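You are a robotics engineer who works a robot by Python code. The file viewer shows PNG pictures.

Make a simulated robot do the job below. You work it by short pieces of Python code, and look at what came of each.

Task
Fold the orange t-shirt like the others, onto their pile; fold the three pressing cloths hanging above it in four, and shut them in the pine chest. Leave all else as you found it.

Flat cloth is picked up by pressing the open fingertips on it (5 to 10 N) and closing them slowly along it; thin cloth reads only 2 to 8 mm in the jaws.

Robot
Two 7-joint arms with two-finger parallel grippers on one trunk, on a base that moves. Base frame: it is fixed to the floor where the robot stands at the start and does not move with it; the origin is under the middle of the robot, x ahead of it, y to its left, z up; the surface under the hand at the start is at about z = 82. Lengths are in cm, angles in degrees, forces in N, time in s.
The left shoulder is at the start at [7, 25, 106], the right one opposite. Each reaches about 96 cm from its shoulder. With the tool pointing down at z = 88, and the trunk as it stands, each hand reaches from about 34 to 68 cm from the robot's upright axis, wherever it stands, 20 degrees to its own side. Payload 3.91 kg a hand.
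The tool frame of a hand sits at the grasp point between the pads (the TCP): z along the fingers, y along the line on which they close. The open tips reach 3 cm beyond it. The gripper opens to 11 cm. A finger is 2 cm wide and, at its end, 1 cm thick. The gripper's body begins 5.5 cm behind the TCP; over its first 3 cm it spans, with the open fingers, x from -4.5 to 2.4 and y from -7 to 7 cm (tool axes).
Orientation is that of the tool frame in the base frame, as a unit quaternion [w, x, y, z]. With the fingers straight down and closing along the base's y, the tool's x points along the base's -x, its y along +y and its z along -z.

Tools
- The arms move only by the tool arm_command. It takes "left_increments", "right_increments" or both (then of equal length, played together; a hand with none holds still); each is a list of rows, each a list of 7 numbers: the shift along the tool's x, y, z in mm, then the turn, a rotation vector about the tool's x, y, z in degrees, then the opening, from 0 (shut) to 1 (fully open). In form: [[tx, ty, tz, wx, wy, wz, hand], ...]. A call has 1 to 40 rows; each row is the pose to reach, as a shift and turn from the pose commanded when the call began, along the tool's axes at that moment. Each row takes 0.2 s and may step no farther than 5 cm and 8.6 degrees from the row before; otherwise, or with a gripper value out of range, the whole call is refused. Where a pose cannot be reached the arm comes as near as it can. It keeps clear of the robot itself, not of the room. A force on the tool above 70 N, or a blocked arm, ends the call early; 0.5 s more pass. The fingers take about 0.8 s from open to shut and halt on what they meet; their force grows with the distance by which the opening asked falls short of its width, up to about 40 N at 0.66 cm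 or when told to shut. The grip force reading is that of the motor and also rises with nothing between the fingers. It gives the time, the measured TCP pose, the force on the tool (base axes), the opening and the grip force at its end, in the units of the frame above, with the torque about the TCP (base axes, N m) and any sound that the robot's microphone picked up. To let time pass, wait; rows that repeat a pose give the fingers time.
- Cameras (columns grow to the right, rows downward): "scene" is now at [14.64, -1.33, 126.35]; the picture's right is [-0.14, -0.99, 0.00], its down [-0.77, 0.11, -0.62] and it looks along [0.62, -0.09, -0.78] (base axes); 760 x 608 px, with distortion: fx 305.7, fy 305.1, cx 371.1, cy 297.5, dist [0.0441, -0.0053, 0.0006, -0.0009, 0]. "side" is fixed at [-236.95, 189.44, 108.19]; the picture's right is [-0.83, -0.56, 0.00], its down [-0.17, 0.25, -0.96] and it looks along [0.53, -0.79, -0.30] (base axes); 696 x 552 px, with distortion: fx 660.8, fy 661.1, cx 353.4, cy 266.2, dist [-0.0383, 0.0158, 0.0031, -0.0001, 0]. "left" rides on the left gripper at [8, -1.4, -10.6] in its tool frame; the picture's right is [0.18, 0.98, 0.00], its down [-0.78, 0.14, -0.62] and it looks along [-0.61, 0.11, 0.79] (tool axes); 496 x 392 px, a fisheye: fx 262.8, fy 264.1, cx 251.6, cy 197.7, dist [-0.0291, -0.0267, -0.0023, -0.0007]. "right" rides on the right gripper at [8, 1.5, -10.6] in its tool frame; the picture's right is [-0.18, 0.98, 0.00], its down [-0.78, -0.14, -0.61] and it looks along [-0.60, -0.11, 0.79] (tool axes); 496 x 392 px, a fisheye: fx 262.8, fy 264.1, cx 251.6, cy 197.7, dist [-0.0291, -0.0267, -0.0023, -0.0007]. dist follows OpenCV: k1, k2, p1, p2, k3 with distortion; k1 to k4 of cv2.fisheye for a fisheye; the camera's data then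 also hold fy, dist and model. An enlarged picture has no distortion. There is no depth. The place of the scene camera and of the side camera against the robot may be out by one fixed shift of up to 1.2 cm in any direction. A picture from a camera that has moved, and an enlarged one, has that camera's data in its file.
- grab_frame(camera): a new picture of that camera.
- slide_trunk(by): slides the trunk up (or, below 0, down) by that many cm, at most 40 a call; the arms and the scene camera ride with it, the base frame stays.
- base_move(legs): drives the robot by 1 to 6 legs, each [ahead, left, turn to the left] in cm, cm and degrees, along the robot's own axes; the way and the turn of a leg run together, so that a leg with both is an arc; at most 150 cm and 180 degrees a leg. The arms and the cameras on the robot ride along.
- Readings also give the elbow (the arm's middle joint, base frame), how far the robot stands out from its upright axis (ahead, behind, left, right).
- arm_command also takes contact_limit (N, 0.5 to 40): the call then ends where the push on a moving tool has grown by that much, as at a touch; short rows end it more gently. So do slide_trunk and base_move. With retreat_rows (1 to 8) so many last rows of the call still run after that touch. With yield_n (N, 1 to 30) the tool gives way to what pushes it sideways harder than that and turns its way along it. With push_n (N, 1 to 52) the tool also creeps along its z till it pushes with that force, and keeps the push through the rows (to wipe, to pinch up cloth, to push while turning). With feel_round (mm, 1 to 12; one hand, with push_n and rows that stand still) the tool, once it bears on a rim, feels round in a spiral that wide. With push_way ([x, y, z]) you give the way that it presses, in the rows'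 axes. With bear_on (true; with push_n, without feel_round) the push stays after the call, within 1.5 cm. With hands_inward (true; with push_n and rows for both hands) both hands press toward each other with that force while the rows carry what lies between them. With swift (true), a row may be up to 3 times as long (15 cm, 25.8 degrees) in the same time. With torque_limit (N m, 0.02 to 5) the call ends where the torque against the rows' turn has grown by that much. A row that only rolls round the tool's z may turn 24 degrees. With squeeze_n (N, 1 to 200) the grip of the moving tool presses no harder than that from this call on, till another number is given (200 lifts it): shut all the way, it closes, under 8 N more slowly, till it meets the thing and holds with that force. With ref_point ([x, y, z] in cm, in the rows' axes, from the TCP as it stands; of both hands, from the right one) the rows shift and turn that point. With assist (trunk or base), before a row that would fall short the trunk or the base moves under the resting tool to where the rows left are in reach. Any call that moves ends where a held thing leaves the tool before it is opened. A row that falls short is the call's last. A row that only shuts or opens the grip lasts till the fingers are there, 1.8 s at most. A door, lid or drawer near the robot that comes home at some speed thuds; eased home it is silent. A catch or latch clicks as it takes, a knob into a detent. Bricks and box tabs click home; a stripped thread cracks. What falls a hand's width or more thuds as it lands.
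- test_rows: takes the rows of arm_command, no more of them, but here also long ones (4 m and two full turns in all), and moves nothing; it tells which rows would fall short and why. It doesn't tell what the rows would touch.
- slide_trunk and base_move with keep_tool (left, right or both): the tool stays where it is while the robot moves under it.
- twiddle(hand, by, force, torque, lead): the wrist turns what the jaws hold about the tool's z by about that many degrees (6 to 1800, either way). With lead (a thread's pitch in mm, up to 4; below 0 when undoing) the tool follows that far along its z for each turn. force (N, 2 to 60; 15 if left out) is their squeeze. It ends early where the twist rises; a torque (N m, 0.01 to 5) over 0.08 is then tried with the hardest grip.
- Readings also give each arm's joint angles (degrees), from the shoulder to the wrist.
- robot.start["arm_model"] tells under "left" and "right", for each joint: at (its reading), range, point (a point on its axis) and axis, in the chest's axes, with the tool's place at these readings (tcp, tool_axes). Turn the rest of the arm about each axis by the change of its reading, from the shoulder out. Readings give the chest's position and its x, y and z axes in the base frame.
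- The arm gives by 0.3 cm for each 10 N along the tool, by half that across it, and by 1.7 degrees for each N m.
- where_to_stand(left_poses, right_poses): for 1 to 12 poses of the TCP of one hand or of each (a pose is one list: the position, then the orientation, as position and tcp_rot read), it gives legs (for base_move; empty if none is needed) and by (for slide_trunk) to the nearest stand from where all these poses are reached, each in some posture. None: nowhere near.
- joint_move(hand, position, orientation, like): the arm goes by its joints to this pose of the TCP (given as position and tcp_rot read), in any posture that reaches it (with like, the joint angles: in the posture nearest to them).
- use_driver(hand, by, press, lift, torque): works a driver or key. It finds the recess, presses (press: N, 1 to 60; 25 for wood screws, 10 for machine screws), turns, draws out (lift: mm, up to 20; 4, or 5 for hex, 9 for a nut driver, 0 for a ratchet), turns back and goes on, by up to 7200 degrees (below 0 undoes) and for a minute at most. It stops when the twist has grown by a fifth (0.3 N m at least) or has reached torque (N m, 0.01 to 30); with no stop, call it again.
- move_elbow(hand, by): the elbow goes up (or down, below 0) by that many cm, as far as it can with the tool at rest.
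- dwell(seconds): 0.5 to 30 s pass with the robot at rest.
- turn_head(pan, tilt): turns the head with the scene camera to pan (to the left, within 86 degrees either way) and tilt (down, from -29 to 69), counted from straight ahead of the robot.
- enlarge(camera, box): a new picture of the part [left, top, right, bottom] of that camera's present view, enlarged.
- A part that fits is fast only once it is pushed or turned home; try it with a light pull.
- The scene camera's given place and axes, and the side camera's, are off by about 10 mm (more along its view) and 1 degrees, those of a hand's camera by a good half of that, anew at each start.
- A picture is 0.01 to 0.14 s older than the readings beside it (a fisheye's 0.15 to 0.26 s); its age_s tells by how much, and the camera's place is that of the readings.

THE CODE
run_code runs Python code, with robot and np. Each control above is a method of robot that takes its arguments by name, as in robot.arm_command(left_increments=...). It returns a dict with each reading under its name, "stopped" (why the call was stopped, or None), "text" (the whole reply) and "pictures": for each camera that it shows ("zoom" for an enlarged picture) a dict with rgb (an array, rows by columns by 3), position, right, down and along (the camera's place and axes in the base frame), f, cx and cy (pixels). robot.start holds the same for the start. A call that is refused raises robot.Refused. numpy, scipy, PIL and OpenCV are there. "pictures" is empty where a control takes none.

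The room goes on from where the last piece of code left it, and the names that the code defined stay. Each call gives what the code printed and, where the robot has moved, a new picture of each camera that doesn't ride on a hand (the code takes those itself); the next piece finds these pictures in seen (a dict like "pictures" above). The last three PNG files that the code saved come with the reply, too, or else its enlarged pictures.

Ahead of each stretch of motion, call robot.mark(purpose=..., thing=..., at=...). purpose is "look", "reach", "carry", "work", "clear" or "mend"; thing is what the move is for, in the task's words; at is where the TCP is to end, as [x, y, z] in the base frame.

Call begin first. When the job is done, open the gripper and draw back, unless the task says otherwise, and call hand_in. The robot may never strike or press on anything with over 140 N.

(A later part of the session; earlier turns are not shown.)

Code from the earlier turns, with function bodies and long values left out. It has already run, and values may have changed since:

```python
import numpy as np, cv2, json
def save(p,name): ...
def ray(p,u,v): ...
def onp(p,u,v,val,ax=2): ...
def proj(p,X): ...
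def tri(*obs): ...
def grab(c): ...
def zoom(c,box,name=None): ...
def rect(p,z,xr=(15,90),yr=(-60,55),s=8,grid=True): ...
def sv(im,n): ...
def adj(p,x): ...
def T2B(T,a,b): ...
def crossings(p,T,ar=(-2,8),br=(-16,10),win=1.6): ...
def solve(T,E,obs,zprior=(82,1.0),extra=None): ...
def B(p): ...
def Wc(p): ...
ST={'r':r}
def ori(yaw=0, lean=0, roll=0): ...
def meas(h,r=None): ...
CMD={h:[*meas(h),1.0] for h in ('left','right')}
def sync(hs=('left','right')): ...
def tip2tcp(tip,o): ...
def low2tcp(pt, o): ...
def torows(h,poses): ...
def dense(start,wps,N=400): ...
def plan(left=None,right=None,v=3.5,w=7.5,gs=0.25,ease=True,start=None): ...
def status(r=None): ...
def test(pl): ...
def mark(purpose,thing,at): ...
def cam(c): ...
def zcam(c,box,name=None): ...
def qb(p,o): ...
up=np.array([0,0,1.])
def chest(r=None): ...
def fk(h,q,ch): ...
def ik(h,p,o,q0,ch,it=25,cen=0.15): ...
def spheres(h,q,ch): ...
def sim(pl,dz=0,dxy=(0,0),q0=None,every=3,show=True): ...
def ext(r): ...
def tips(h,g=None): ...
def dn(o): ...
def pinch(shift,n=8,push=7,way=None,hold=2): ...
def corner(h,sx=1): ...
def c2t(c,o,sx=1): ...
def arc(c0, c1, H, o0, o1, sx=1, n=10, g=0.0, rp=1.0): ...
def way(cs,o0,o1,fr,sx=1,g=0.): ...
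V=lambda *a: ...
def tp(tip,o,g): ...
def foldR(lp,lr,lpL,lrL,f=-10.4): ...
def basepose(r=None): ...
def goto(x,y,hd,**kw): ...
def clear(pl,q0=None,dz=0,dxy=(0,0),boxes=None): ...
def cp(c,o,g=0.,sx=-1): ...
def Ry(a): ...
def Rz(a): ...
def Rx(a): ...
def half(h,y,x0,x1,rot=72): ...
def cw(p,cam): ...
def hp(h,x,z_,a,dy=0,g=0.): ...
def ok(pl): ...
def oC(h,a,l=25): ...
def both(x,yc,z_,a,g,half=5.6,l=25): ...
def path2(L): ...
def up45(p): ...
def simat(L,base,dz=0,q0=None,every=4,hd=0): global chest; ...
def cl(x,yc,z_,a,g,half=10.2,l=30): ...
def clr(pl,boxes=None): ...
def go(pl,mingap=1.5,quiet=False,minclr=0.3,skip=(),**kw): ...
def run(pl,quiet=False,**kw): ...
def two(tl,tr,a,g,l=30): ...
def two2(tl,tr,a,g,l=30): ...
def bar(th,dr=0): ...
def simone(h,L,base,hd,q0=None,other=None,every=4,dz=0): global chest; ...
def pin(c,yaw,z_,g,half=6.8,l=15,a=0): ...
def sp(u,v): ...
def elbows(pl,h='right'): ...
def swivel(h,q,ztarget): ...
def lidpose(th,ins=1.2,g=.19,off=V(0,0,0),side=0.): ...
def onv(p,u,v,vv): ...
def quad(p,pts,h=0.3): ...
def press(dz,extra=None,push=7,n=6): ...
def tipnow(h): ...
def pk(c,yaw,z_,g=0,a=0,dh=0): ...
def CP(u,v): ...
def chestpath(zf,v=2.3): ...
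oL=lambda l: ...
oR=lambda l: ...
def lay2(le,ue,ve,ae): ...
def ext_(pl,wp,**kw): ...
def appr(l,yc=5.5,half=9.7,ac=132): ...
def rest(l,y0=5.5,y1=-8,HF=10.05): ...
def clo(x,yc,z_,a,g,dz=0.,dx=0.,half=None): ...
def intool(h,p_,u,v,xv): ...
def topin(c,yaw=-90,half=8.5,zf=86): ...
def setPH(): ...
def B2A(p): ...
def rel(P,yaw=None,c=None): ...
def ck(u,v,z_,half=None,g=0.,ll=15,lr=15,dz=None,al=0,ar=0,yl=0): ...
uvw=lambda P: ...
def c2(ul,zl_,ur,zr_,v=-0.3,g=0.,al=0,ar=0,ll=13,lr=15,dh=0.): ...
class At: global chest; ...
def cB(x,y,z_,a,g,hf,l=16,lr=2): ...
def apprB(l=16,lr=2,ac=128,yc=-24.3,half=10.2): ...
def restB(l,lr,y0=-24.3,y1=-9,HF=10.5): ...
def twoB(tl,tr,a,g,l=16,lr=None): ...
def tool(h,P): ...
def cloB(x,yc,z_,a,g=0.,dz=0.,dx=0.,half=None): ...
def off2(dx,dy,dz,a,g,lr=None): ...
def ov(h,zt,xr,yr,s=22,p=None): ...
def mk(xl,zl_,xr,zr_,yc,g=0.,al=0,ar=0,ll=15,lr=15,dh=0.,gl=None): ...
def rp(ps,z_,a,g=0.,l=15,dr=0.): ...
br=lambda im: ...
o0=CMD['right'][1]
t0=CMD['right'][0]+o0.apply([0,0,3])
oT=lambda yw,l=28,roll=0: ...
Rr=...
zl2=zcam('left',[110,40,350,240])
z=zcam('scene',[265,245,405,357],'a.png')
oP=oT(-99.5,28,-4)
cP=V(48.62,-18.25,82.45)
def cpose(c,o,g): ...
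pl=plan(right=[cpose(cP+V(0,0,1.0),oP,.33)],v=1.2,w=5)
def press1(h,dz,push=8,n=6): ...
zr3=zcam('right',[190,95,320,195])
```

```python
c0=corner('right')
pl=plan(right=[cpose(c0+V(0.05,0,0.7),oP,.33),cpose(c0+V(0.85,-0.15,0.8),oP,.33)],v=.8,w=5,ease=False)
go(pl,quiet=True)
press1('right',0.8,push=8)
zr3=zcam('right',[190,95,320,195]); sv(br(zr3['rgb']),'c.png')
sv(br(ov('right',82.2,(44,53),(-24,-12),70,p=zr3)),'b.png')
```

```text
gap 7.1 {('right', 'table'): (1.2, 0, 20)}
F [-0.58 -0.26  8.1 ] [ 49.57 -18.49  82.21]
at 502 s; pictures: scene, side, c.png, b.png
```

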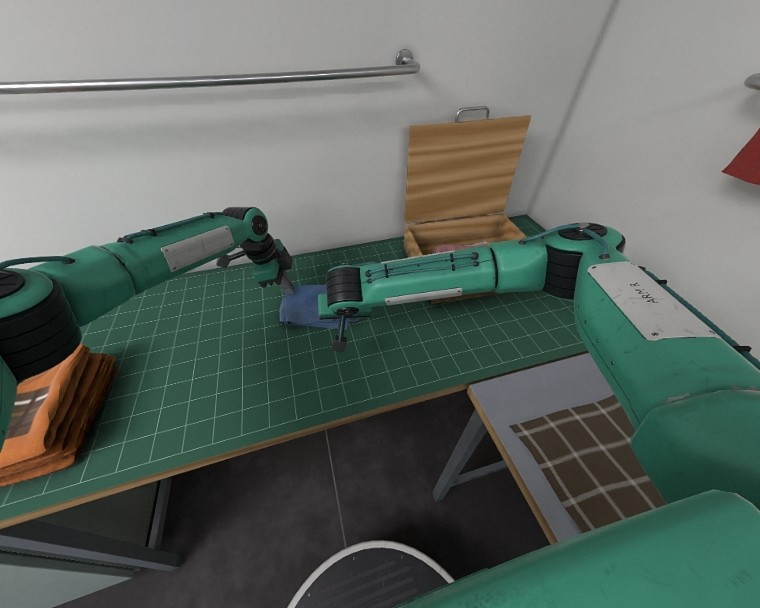

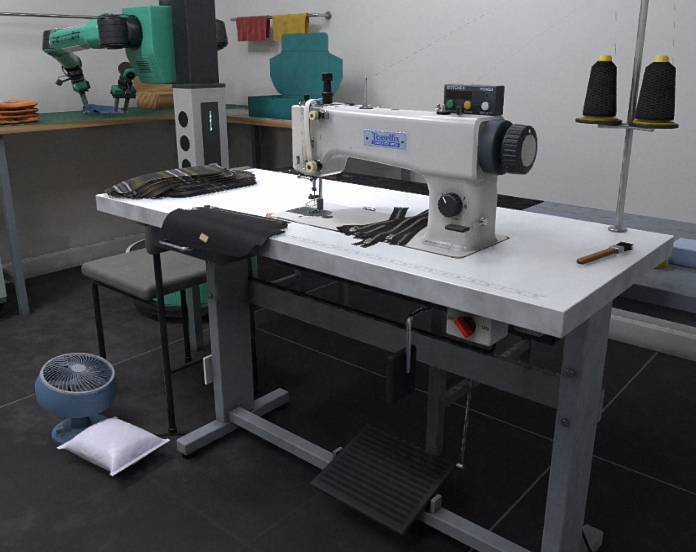

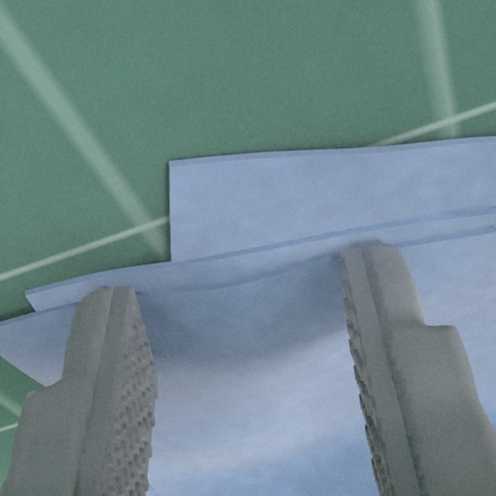

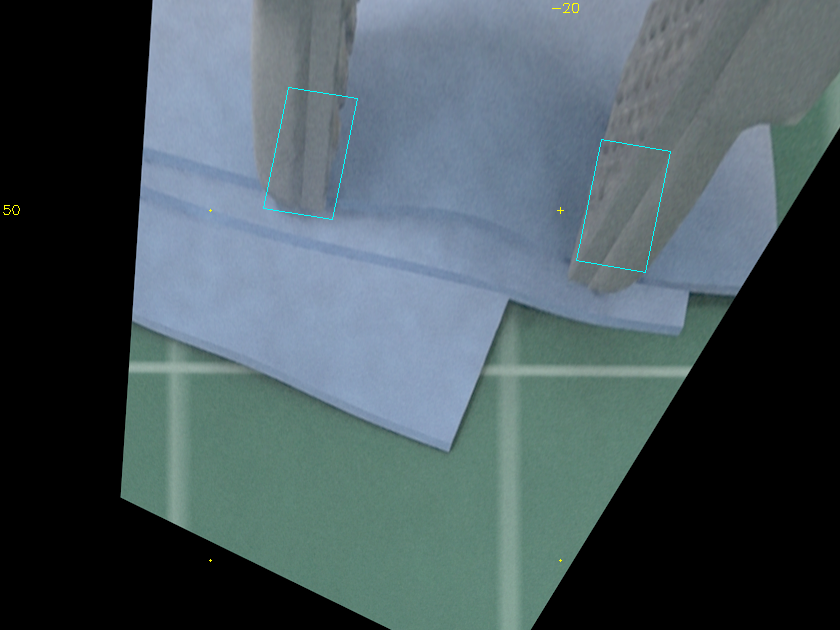

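```python
c0=corner('right')
pl=plan(right=[cpose(c0+V(0,0,0.55),oP,.33),cpose(c0+V(-0.38,0.07,0.55),oP,.33)],v=.8,w=5,ease=False)
go(pl,quiet=True)
press1('right',0.7,push=8)
zr3=zcam('right',[190,95,320,195]); im0=br(zr3['rgb']); sv(im0,'c.png')
```

```text
gap 7.1 {('right', 'table'): (1.2, 0, 20)}
F [-0.75 -0.48  7.9 ] [ 49.15 -18.38  82.17]
at 505 s; pictures: scene, side, c.png
```

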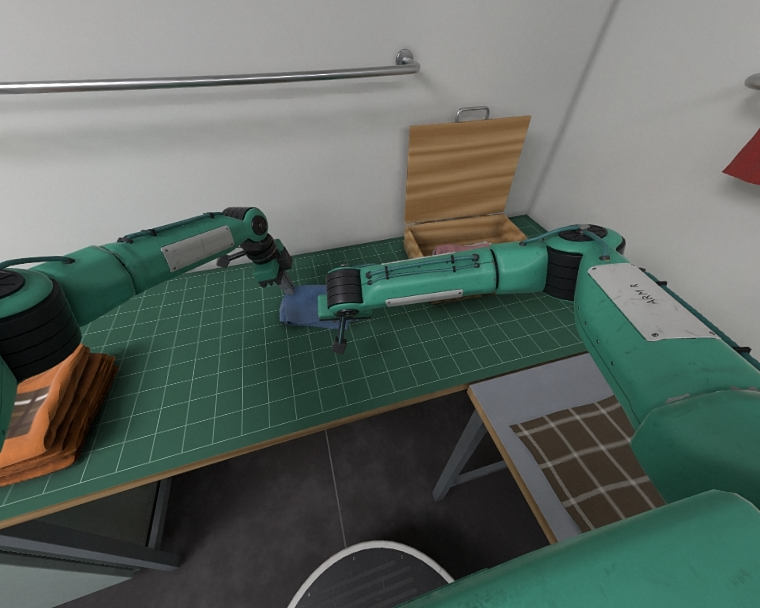

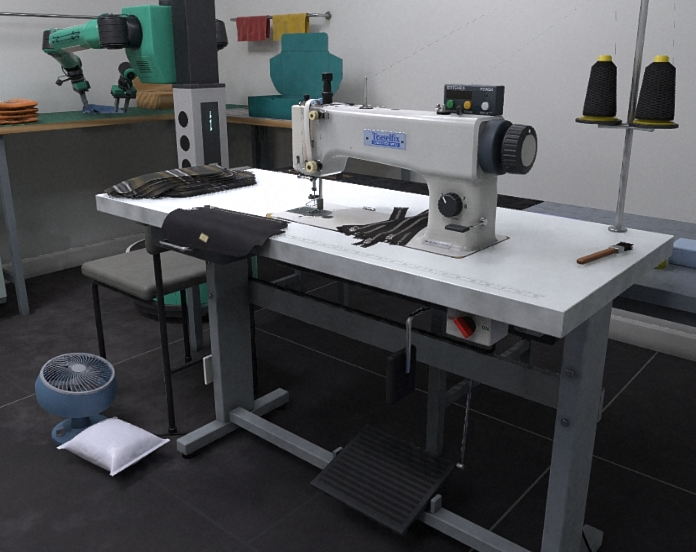

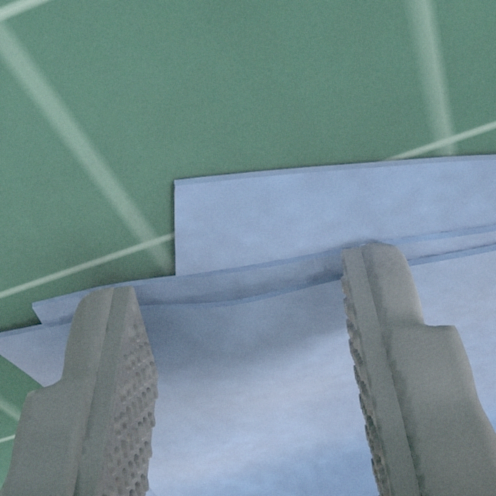

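```python
mark('mend','blue pressing cloth',CMD['right'][0])
pinch({'right':[0.1,0,0]},n=6,push=8,hold=1)
if ST['r']['stopped']: run({'right':[(CMD['right'][0],CMD['right'][1],0.)]*2})
zr3=zcam('right',[180,85,330,205]); sv(br(zr3['rgb']),'c.png')
z=zcam('scene',[265,245,405,357],'a.png')
```

```text
left p [61.39 -6.48 87.82] z [ 0.01 -0.26 -0.97] F [ 0.14 -0.39 -0.3 ] open 0.32 gf 40.2 q [  86    8 -104   48  109  -66  -69] elb [ 32.  20. 115.]
right p [ 48.64 -18.58  85.22] z [ 0.48 -0.02 -0.88] F [-1.35 -1.45  7.7 ] open 0.2 gf 40.3 q [ 78  30 -98 101  47 -73  91] elb [ 27. -52. 110.]
t 507.5 stopped None
at 508 s; pictures: scene, side, c.png, a.png
```

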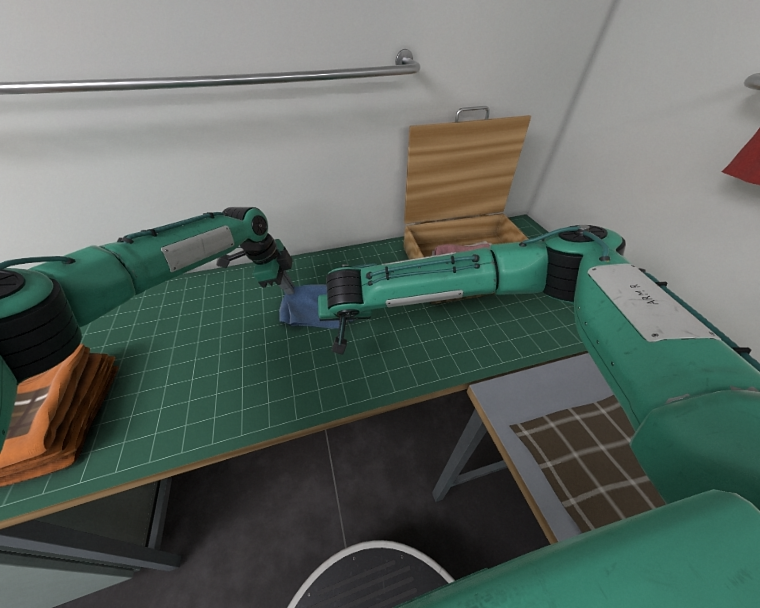

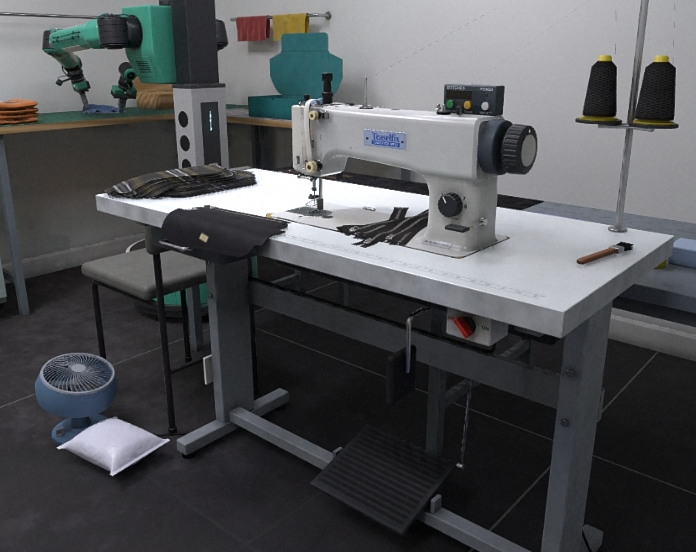

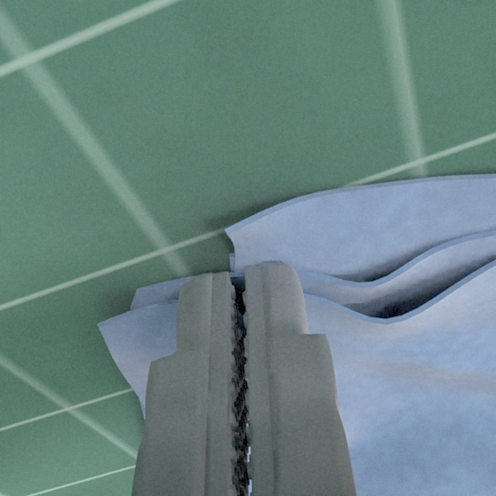

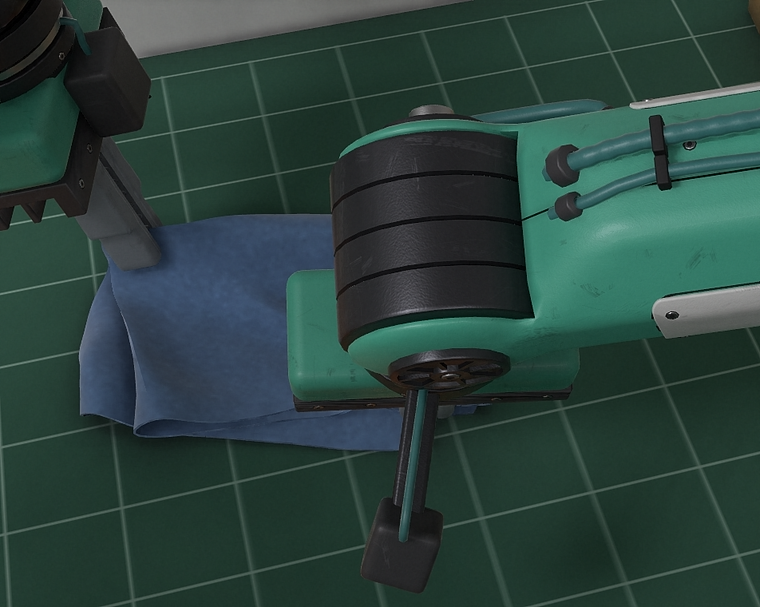

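```python
zr4=zcam('right',[215,120,285,180]); im0=br(zr4['rgb'])
c0=corner('right'); oP=CMD['right'][1]
pl=plan(right=[cpose(c0+V(0,0,2.2),oP,0.)],v=1,w=5)
go(pl)
zr3=zcam('right',[170,70,340,210]); sv(np.hstack([im0,br(zr3['rgb'])]),'c.png')
z=zcam('scene',[265,245,405,357],'a.png')
```

```text
gap 7.2 {('right', 'table'): (0.8, 0, 20)}
left p [61.46 -6.46 87.81] z [ 0.01 -0.26 -0.96] F [ 0.15 -0.49 -0.4 ] open 0.32 gf 40.1 q [  86    8 -104   48  109  -66  -69] elb [ 32.  20. 115.]
right p [ 48.7  -18.54  86.96] z [ 0.47 -0.02 -0.88] F [-0.21  0.08 -0.4 ] open 0.2 gf 39.4 q [ 79  31 -97 102  49 -74  90] elb [ 27. -52. 111.]
t 508.9 stopped None
at 509 s; pictures: scene, side, c.png, a.png
```

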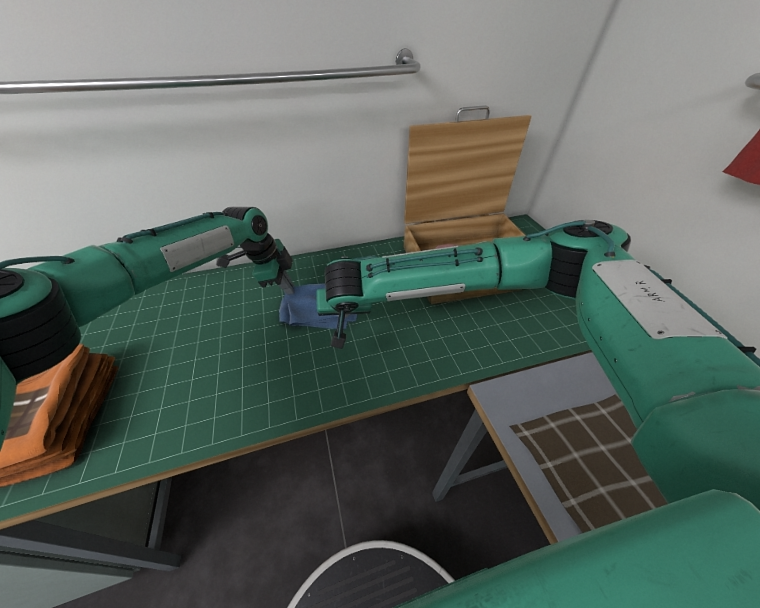

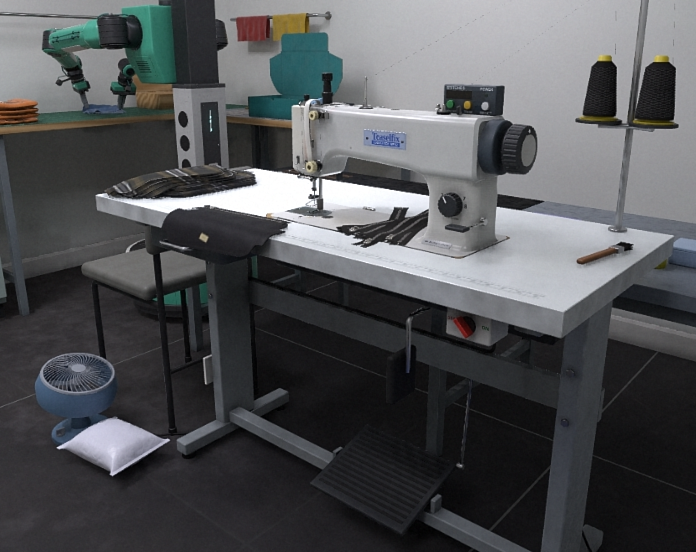

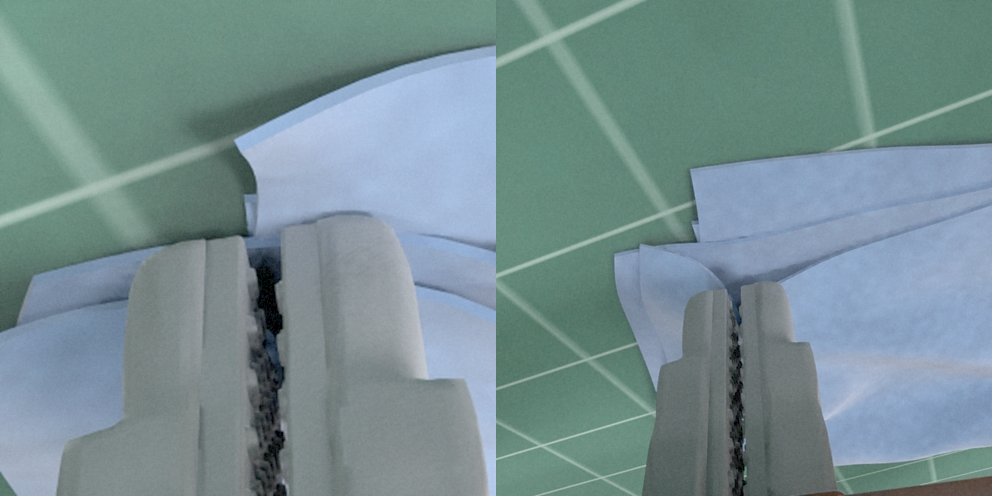

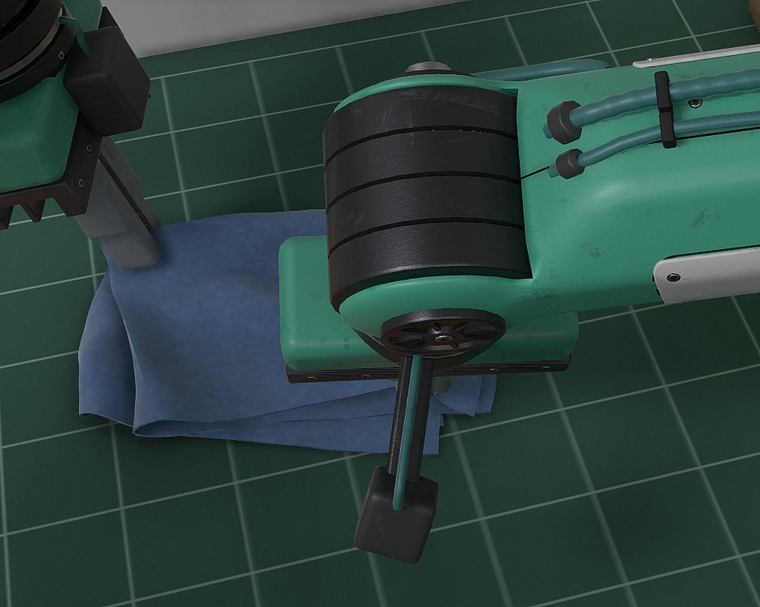

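```python
import inspect
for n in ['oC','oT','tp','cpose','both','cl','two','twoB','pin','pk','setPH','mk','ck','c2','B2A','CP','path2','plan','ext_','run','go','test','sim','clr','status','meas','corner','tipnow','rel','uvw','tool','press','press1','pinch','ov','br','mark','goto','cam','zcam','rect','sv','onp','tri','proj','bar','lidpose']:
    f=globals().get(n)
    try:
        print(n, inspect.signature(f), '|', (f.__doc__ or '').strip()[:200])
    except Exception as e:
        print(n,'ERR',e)
status()
```

```text
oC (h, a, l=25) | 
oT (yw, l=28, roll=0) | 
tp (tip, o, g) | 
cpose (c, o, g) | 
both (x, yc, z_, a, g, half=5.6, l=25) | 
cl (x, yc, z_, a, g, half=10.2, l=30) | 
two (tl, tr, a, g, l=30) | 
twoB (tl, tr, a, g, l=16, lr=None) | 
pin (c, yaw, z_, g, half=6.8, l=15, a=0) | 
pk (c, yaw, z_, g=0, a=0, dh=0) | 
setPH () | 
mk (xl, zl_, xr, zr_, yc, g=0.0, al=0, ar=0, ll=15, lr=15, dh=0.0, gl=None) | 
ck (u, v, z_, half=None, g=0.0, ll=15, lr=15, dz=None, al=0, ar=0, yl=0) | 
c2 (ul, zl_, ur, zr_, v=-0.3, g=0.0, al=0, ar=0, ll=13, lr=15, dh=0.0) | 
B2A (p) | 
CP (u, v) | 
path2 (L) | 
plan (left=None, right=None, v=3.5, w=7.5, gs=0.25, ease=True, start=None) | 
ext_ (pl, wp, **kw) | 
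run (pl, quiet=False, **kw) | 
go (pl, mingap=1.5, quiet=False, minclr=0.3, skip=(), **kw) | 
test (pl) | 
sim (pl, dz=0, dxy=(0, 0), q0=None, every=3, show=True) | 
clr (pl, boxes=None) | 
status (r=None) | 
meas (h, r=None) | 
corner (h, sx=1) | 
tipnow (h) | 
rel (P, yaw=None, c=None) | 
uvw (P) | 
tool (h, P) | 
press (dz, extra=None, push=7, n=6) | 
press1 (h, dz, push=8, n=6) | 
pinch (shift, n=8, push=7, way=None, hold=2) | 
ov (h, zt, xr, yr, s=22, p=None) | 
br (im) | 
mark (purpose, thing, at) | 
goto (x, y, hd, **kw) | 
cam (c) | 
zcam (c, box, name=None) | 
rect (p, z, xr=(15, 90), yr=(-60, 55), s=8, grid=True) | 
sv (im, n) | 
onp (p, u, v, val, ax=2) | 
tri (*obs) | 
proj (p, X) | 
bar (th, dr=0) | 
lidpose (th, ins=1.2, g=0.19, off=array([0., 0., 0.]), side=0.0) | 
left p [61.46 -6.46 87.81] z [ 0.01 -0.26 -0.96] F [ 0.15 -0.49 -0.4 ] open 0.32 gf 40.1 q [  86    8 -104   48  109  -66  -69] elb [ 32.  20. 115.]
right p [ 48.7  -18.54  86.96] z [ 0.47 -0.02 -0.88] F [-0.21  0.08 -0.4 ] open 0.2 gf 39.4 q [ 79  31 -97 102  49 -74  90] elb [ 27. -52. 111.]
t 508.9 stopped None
at 509 s; pictures: none, as the robot has not moved
```

```python
import dis
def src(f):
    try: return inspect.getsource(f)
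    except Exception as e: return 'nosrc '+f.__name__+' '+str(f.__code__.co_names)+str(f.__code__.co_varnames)
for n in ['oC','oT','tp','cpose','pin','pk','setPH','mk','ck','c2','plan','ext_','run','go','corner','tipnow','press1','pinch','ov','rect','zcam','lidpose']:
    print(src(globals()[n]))
ps=cam('scene'); pl_=cam('left'); pr_=cam('right')
sv(br(pr_['rgb']),'r.png'); sv(br(pl_['rgb']),'l.png')
```

```text
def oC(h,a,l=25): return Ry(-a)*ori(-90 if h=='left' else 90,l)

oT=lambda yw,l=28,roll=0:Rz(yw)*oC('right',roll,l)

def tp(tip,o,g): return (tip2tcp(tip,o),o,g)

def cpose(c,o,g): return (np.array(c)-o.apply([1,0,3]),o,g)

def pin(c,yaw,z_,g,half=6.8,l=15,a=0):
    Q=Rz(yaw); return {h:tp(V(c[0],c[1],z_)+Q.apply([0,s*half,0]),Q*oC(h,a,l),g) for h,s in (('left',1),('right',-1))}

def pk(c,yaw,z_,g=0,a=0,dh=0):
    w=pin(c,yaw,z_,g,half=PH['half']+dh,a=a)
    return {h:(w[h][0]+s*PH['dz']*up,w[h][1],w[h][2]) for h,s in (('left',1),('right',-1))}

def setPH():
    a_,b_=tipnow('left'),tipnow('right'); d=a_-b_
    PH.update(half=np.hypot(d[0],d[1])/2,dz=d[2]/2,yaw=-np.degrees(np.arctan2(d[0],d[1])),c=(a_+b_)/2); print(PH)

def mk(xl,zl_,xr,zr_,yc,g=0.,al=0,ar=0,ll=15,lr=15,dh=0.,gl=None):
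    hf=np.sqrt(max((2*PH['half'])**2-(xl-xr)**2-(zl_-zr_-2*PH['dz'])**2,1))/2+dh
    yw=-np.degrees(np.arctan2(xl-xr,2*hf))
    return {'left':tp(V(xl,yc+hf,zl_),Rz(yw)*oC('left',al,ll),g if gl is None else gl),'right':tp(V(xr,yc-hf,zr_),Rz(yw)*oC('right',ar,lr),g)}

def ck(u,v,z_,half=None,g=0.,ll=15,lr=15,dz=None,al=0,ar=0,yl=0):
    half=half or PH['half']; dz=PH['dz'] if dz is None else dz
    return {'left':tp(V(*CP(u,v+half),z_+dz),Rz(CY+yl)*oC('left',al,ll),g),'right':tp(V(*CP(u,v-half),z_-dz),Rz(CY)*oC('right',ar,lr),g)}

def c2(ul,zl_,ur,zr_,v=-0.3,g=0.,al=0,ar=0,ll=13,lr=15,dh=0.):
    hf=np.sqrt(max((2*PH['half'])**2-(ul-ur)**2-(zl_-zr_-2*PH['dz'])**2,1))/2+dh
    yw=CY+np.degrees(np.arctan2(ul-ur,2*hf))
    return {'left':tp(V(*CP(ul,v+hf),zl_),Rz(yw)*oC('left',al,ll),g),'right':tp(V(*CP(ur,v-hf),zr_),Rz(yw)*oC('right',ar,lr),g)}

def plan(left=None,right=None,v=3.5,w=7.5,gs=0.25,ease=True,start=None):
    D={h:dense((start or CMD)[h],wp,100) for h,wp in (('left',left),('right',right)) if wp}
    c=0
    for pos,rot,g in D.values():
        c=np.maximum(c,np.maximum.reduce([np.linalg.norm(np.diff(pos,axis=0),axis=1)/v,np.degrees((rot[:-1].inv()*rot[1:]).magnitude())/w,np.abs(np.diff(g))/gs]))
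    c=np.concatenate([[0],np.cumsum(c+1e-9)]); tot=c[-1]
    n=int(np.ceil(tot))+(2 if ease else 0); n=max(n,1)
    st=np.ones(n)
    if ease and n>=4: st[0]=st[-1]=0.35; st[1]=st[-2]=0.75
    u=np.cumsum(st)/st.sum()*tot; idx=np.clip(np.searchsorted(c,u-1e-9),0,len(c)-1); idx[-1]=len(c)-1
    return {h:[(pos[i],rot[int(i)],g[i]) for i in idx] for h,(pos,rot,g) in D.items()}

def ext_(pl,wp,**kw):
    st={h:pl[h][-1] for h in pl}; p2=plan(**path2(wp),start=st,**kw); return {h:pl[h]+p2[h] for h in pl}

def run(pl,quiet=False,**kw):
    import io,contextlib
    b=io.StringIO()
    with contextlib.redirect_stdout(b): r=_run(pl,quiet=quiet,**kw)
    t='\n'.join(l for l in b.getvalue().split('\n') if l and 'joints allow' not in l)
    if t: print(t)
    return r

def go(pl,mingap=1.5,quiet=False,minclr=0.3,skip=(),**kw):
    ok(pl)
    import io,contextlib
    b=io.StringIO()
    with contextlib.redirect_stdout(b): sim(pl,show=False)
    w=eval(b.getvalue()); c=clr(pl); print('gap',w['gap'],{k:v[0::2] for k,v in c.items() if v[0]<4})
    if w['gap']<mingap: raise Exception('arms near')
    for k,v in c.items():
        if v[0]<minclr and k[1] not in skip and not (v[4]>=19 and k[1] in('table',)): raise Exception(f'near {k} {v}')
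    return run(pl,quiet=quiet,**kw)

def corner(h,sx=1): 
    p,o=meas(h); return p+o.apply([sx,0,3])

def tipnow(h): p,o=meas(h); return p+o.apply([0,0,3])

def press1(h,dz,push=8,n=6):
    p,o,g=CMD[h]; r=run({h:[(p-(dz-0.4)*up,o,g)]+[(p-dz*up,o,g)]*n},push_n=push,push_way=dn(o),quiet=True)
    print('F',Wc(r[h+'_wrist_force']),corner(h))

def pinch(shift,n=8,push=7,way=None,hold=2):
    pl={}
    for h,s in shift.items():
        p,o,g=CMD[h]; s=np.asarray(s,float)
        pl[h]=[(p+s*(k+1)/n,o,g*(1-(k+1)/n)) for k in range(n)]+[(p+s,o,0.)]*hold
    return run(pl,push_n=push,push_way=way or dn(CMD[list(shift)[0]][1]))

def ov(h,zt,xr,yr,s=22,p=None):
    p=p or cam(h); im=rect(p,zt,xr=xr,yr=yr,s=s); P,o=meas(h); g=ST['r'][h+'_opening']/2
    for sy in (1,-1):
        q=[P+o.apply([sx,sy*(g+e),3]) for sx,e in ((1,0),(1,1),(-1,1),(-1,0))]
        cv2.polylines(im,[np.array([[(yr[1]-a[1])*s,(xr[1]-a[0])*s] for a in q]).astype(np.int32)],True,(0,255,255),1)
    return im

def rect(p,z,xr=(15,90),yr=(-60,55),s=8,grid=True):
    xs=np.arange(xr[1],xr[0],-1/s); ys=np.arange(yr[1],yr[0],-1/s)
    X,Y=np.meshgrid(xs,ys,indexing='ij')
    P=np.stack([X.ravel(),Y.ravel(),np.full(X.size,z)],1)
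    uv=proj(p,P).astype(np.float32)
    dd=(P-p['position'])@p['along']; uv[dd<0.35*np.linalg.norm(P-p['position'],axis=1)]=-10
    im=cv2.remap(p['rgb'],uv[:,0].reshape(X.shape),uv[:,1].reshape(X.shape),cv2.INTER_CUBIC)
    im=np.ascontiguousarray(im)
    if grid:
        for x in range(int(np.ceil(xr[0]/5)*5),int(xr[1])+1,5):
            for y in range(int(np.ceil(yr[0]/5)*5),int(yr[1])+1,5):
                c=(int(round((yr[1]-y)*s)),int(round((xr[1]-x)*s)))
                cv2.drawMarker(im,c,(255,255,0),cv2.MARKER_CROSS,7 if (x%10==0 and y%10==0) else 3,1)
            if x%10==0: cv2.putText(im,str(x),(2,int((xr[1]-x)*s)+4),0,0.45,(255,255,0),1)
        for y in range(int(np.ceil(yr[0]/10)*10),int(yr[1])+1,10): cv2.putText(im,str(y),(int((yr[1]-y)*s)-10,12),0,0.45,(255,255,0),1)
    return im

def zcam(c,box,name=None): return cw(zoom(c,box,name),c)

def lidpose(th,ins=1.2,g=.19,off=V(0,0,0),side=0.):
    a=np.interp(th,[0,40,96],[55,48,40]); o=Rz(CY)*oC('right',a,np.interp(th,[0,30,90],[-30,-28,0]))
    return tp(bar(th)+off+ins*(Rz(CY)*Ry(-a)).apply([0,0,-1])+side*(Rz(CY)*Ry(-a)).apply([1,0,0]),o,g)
at 509 s; pictures: r.png, l.png
```

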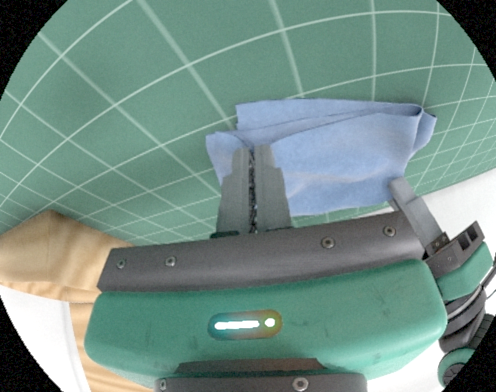

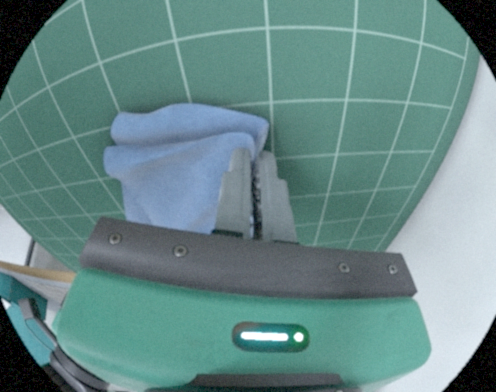

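```python
z1=zcam('right',[180,70,320,190]); sv(br(z1['rgb']),'a.png')
c=proj(ps,np.array([[54,-12,82.]]))[0]; print(c)
z2=zcam('scene',[int(c[0]-60),int(c[1]-48),int(c[0]+60),int(c[1]+48)]); sv(br(z2['rgb']),'b.png')
z3=zcam('right',[190,60,450,240]); sv(br(rect(z3,82.2,xr=(40,70),yr=(-30,4),s=26)),'c.png')
```

```text
[315.74 311.95]
at 509 s; pictures: a.png, b.png, c.png
```

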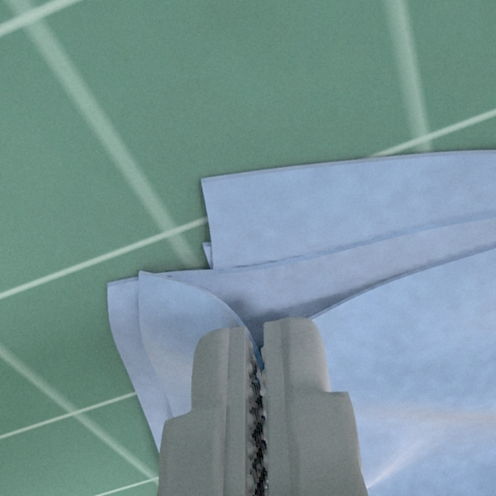

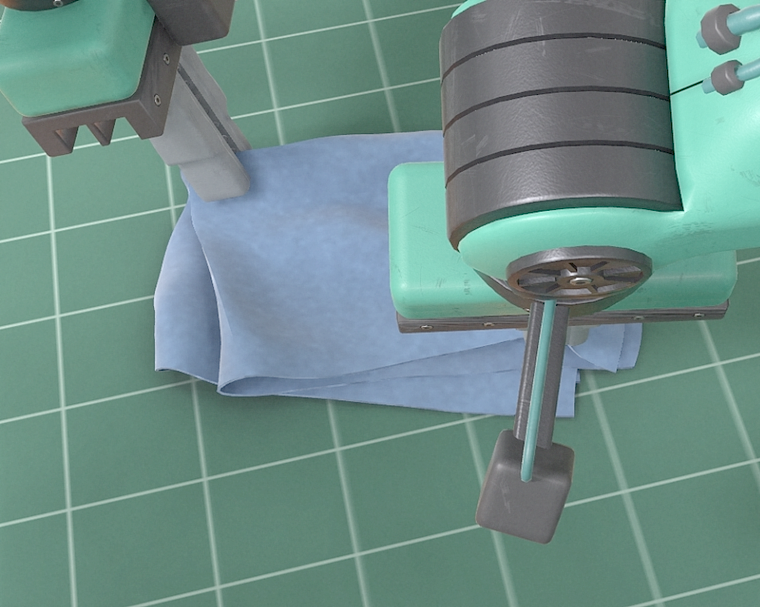

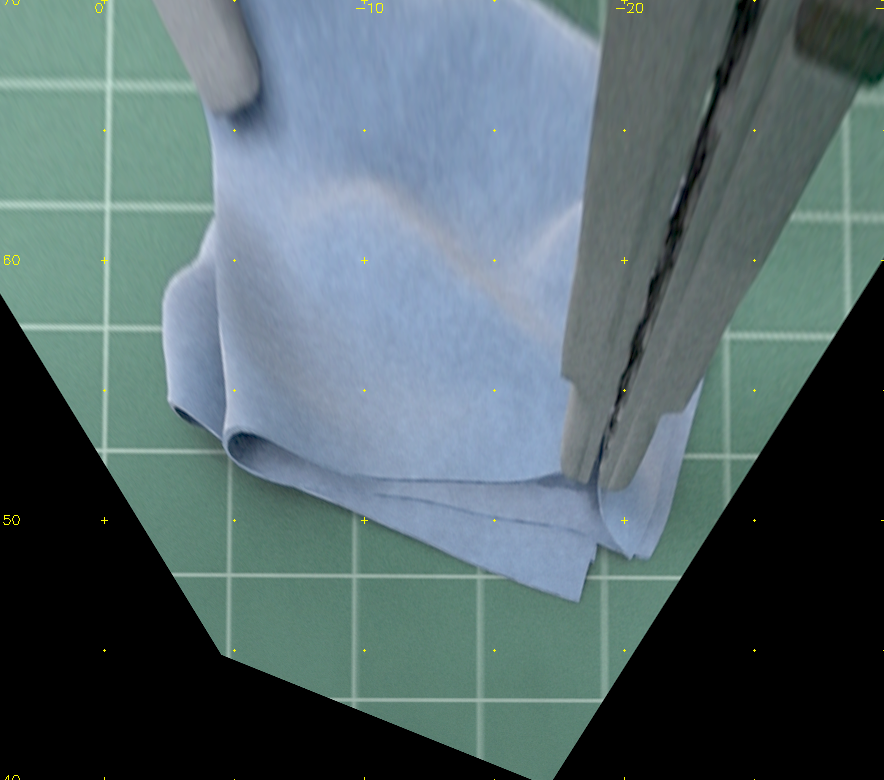

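```python
c0=corner('right'); print(c0, CMD['right'][2])
mark('mend','blue pressing cloth',cpose(V(50.3,-18.3,83.3),oP,.36)[0])
pl=plan(right=[cpose(V(50.6,-18.55,83.8),oP,0.),cpose(V(51.1,-18.6,83.2),oP,0.)],v=1.0)
pl=ext_(pl,[{'right':cpose(V(51.1,-18.5,83.3),oP,.36)}],v=1.0,gs=.09) if False else pl
p2=plan(right=[cpose(V(51.1,-18.5,83.35),oP,.36)],v=1.0,gs=.09,start={'right':pl['right'][-1]})
pl={'right':pl['right']+p2['right']}
r=run(pl)
z1=zcam('right',[180,70,320,190]); sv(br(z1['rgb']),'a.png')
z3=zcam('right',[170,60,450,260]); sv(br(ov('right',82.6,(43,62),(-27,-5),s=36,p=z3)),'c.png')
print(corner('right'))
```

```text
[ 49.25 -18.41  83.85] 0.0
left p [61.45 -6.47 87.78] z [ 0.01 -0.26 -0.97] F [ 0.03 -0.3  -0.3 ] open 0.32 gf 40.3 q [  86    8 -104   48  109  -66  -69] elb [ 32.  20. 115.]
right p [ 50.64 -18.65  86.03] z [ 0.47 -0.01 -0.88] F [-0.31  0.07 -0.3 ] open 3.71 gf 0.0 q [ 78  30 -97  98  50 -72  88] elb [ 27. -52. 111.]
t 511.6 stopped None
[ 51.17 -18.51  82.92]
at 512 s; pictures: scene, side, a.png, c.png
```

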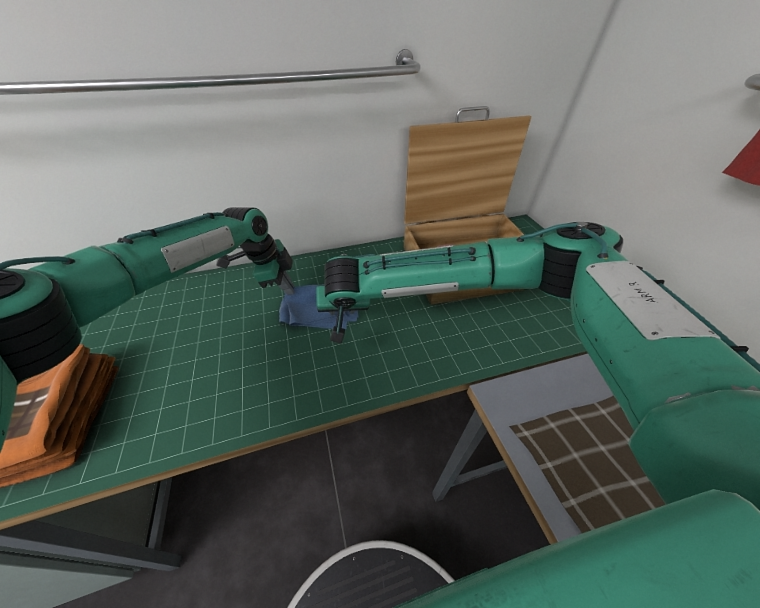

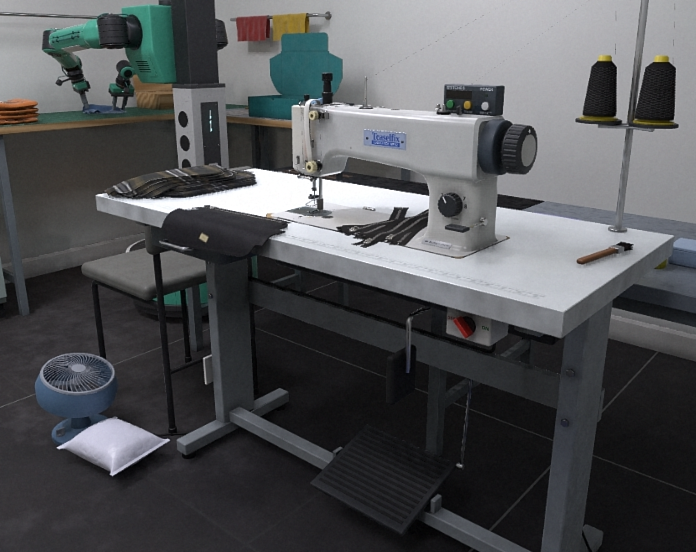

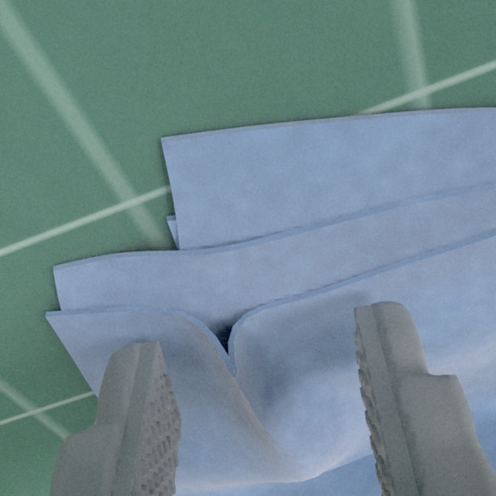

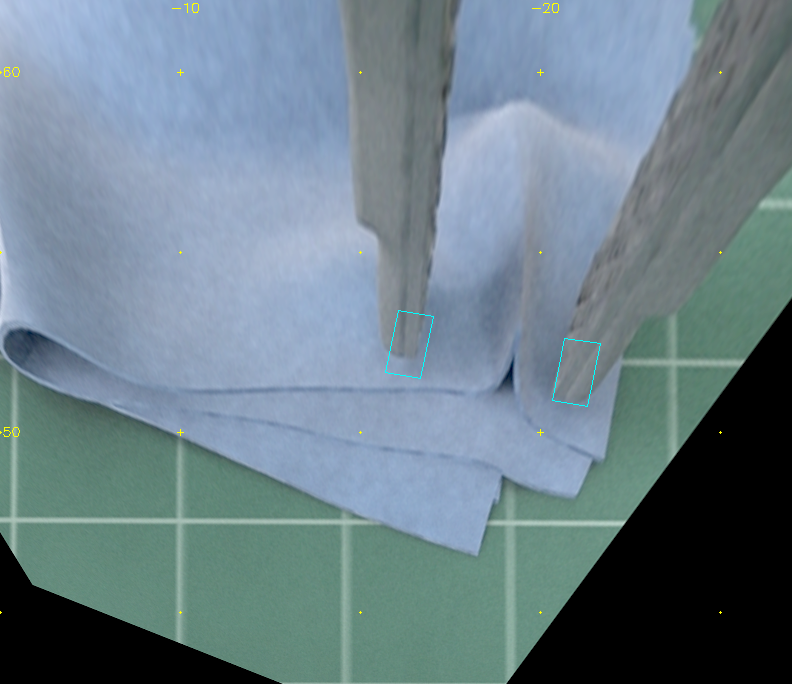

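```python
oP2=oT(-102,32,-4)
pl=plan(right=[cpose(V(50.6,-18.45,83.55),oP,.36),cpose(V(49.8,-18.3,83.4),oP2,.36),cpose(V(49.7,-18.3,83.0),oP2,.36)],v=0.8,w=3)
r=run(pl)
z1=zcam('right',[180,70,320,190]); sv(br(z1['rgb']),'a.png')
z3=zcam('right',[170,60,450,260]); sv(br(ov('right',82.5,(43,62),(-27,-5),s=36,p=z3)),'c.png')
print(corner('right'))
P,o=meas('right'); print([P+o.apply([1,s*2.3,3]) for s in (1,-1)])
```

```text
left p [61.46 -6.46 87.8 ] z [ 0.01 -0.26 -0.96] F [ 0.14 -0.39 -0.4 ] open 0.32 gf 40.5 q [  86    8 -104   48  109  -66  -69] elb [ 32.  20. 115.]
right p [ 49.01 -18.37  85.6 ] z [ 0.52 -0.05 -0.85] F [-0.4  -0.04 -0.4 ] open 4.0 gf 0.1 q [ 77  30 -98 102  43 -75  95] elb [ 27. -52. 110.]
t 512.9 stopped None
[ 49.75 -18.31  82.53]
[array([ 50.22, -16.07,  82.68]), array([ 49.28, -20.56,  82.37])]
at 513 s; pictures: scene, side, a.png, c.png
```

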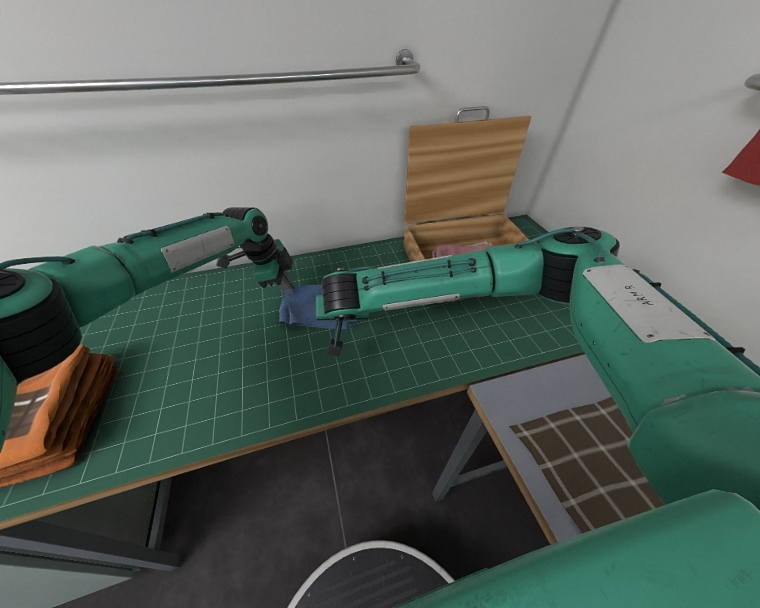

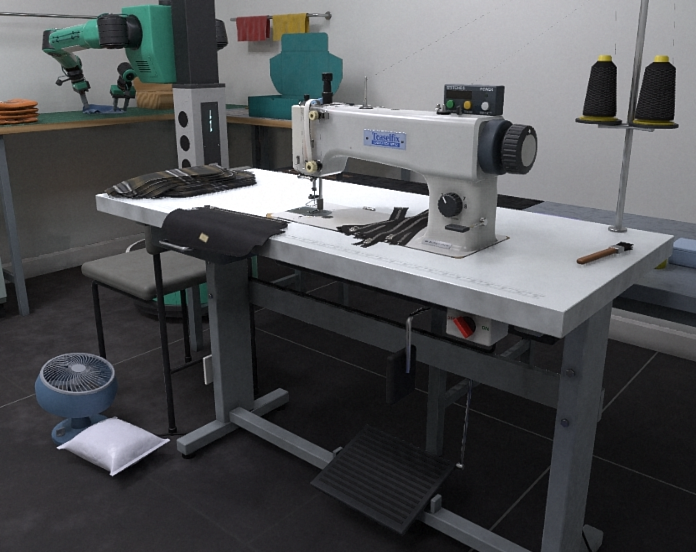

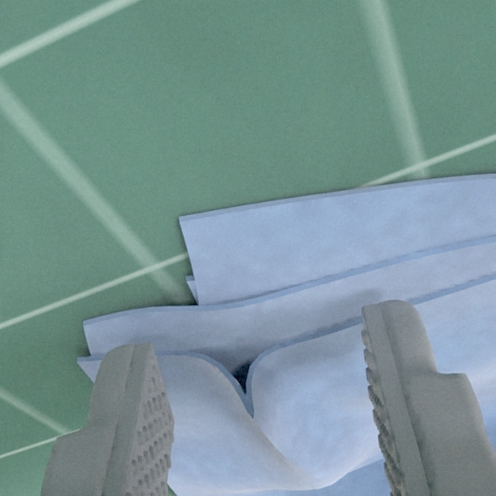

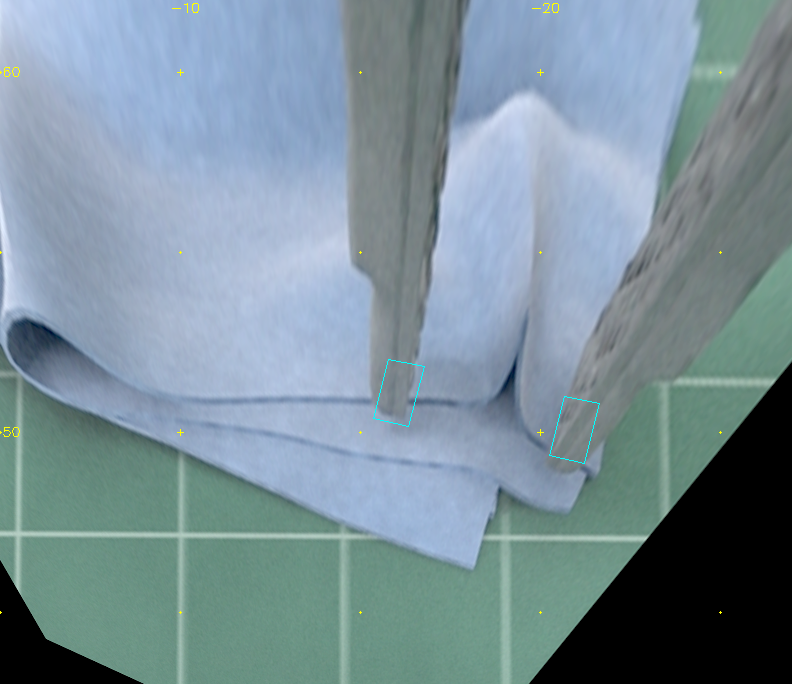

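```python
r=run({'right':[cpose(V(49.42,-18.2,82.95),oP2,.36)]},quiet=True)
press1('right',0.75,push=8,n=6)
z1=zcam('right',[180,70,320,190]); sv(br(z1['rgb']),'a.png')
z3=zcam('right',[170,60,450,260]); sv(br(ov('right',82.3,(43,62),(-27,-5),s=36,p=z3)),'c.png')
```

```text
F [-0.91 -0.9   8.9 ] [ 49.46 -18.13  82.09]
at 515 s; pictures: scene, side, a.png, c.png
```

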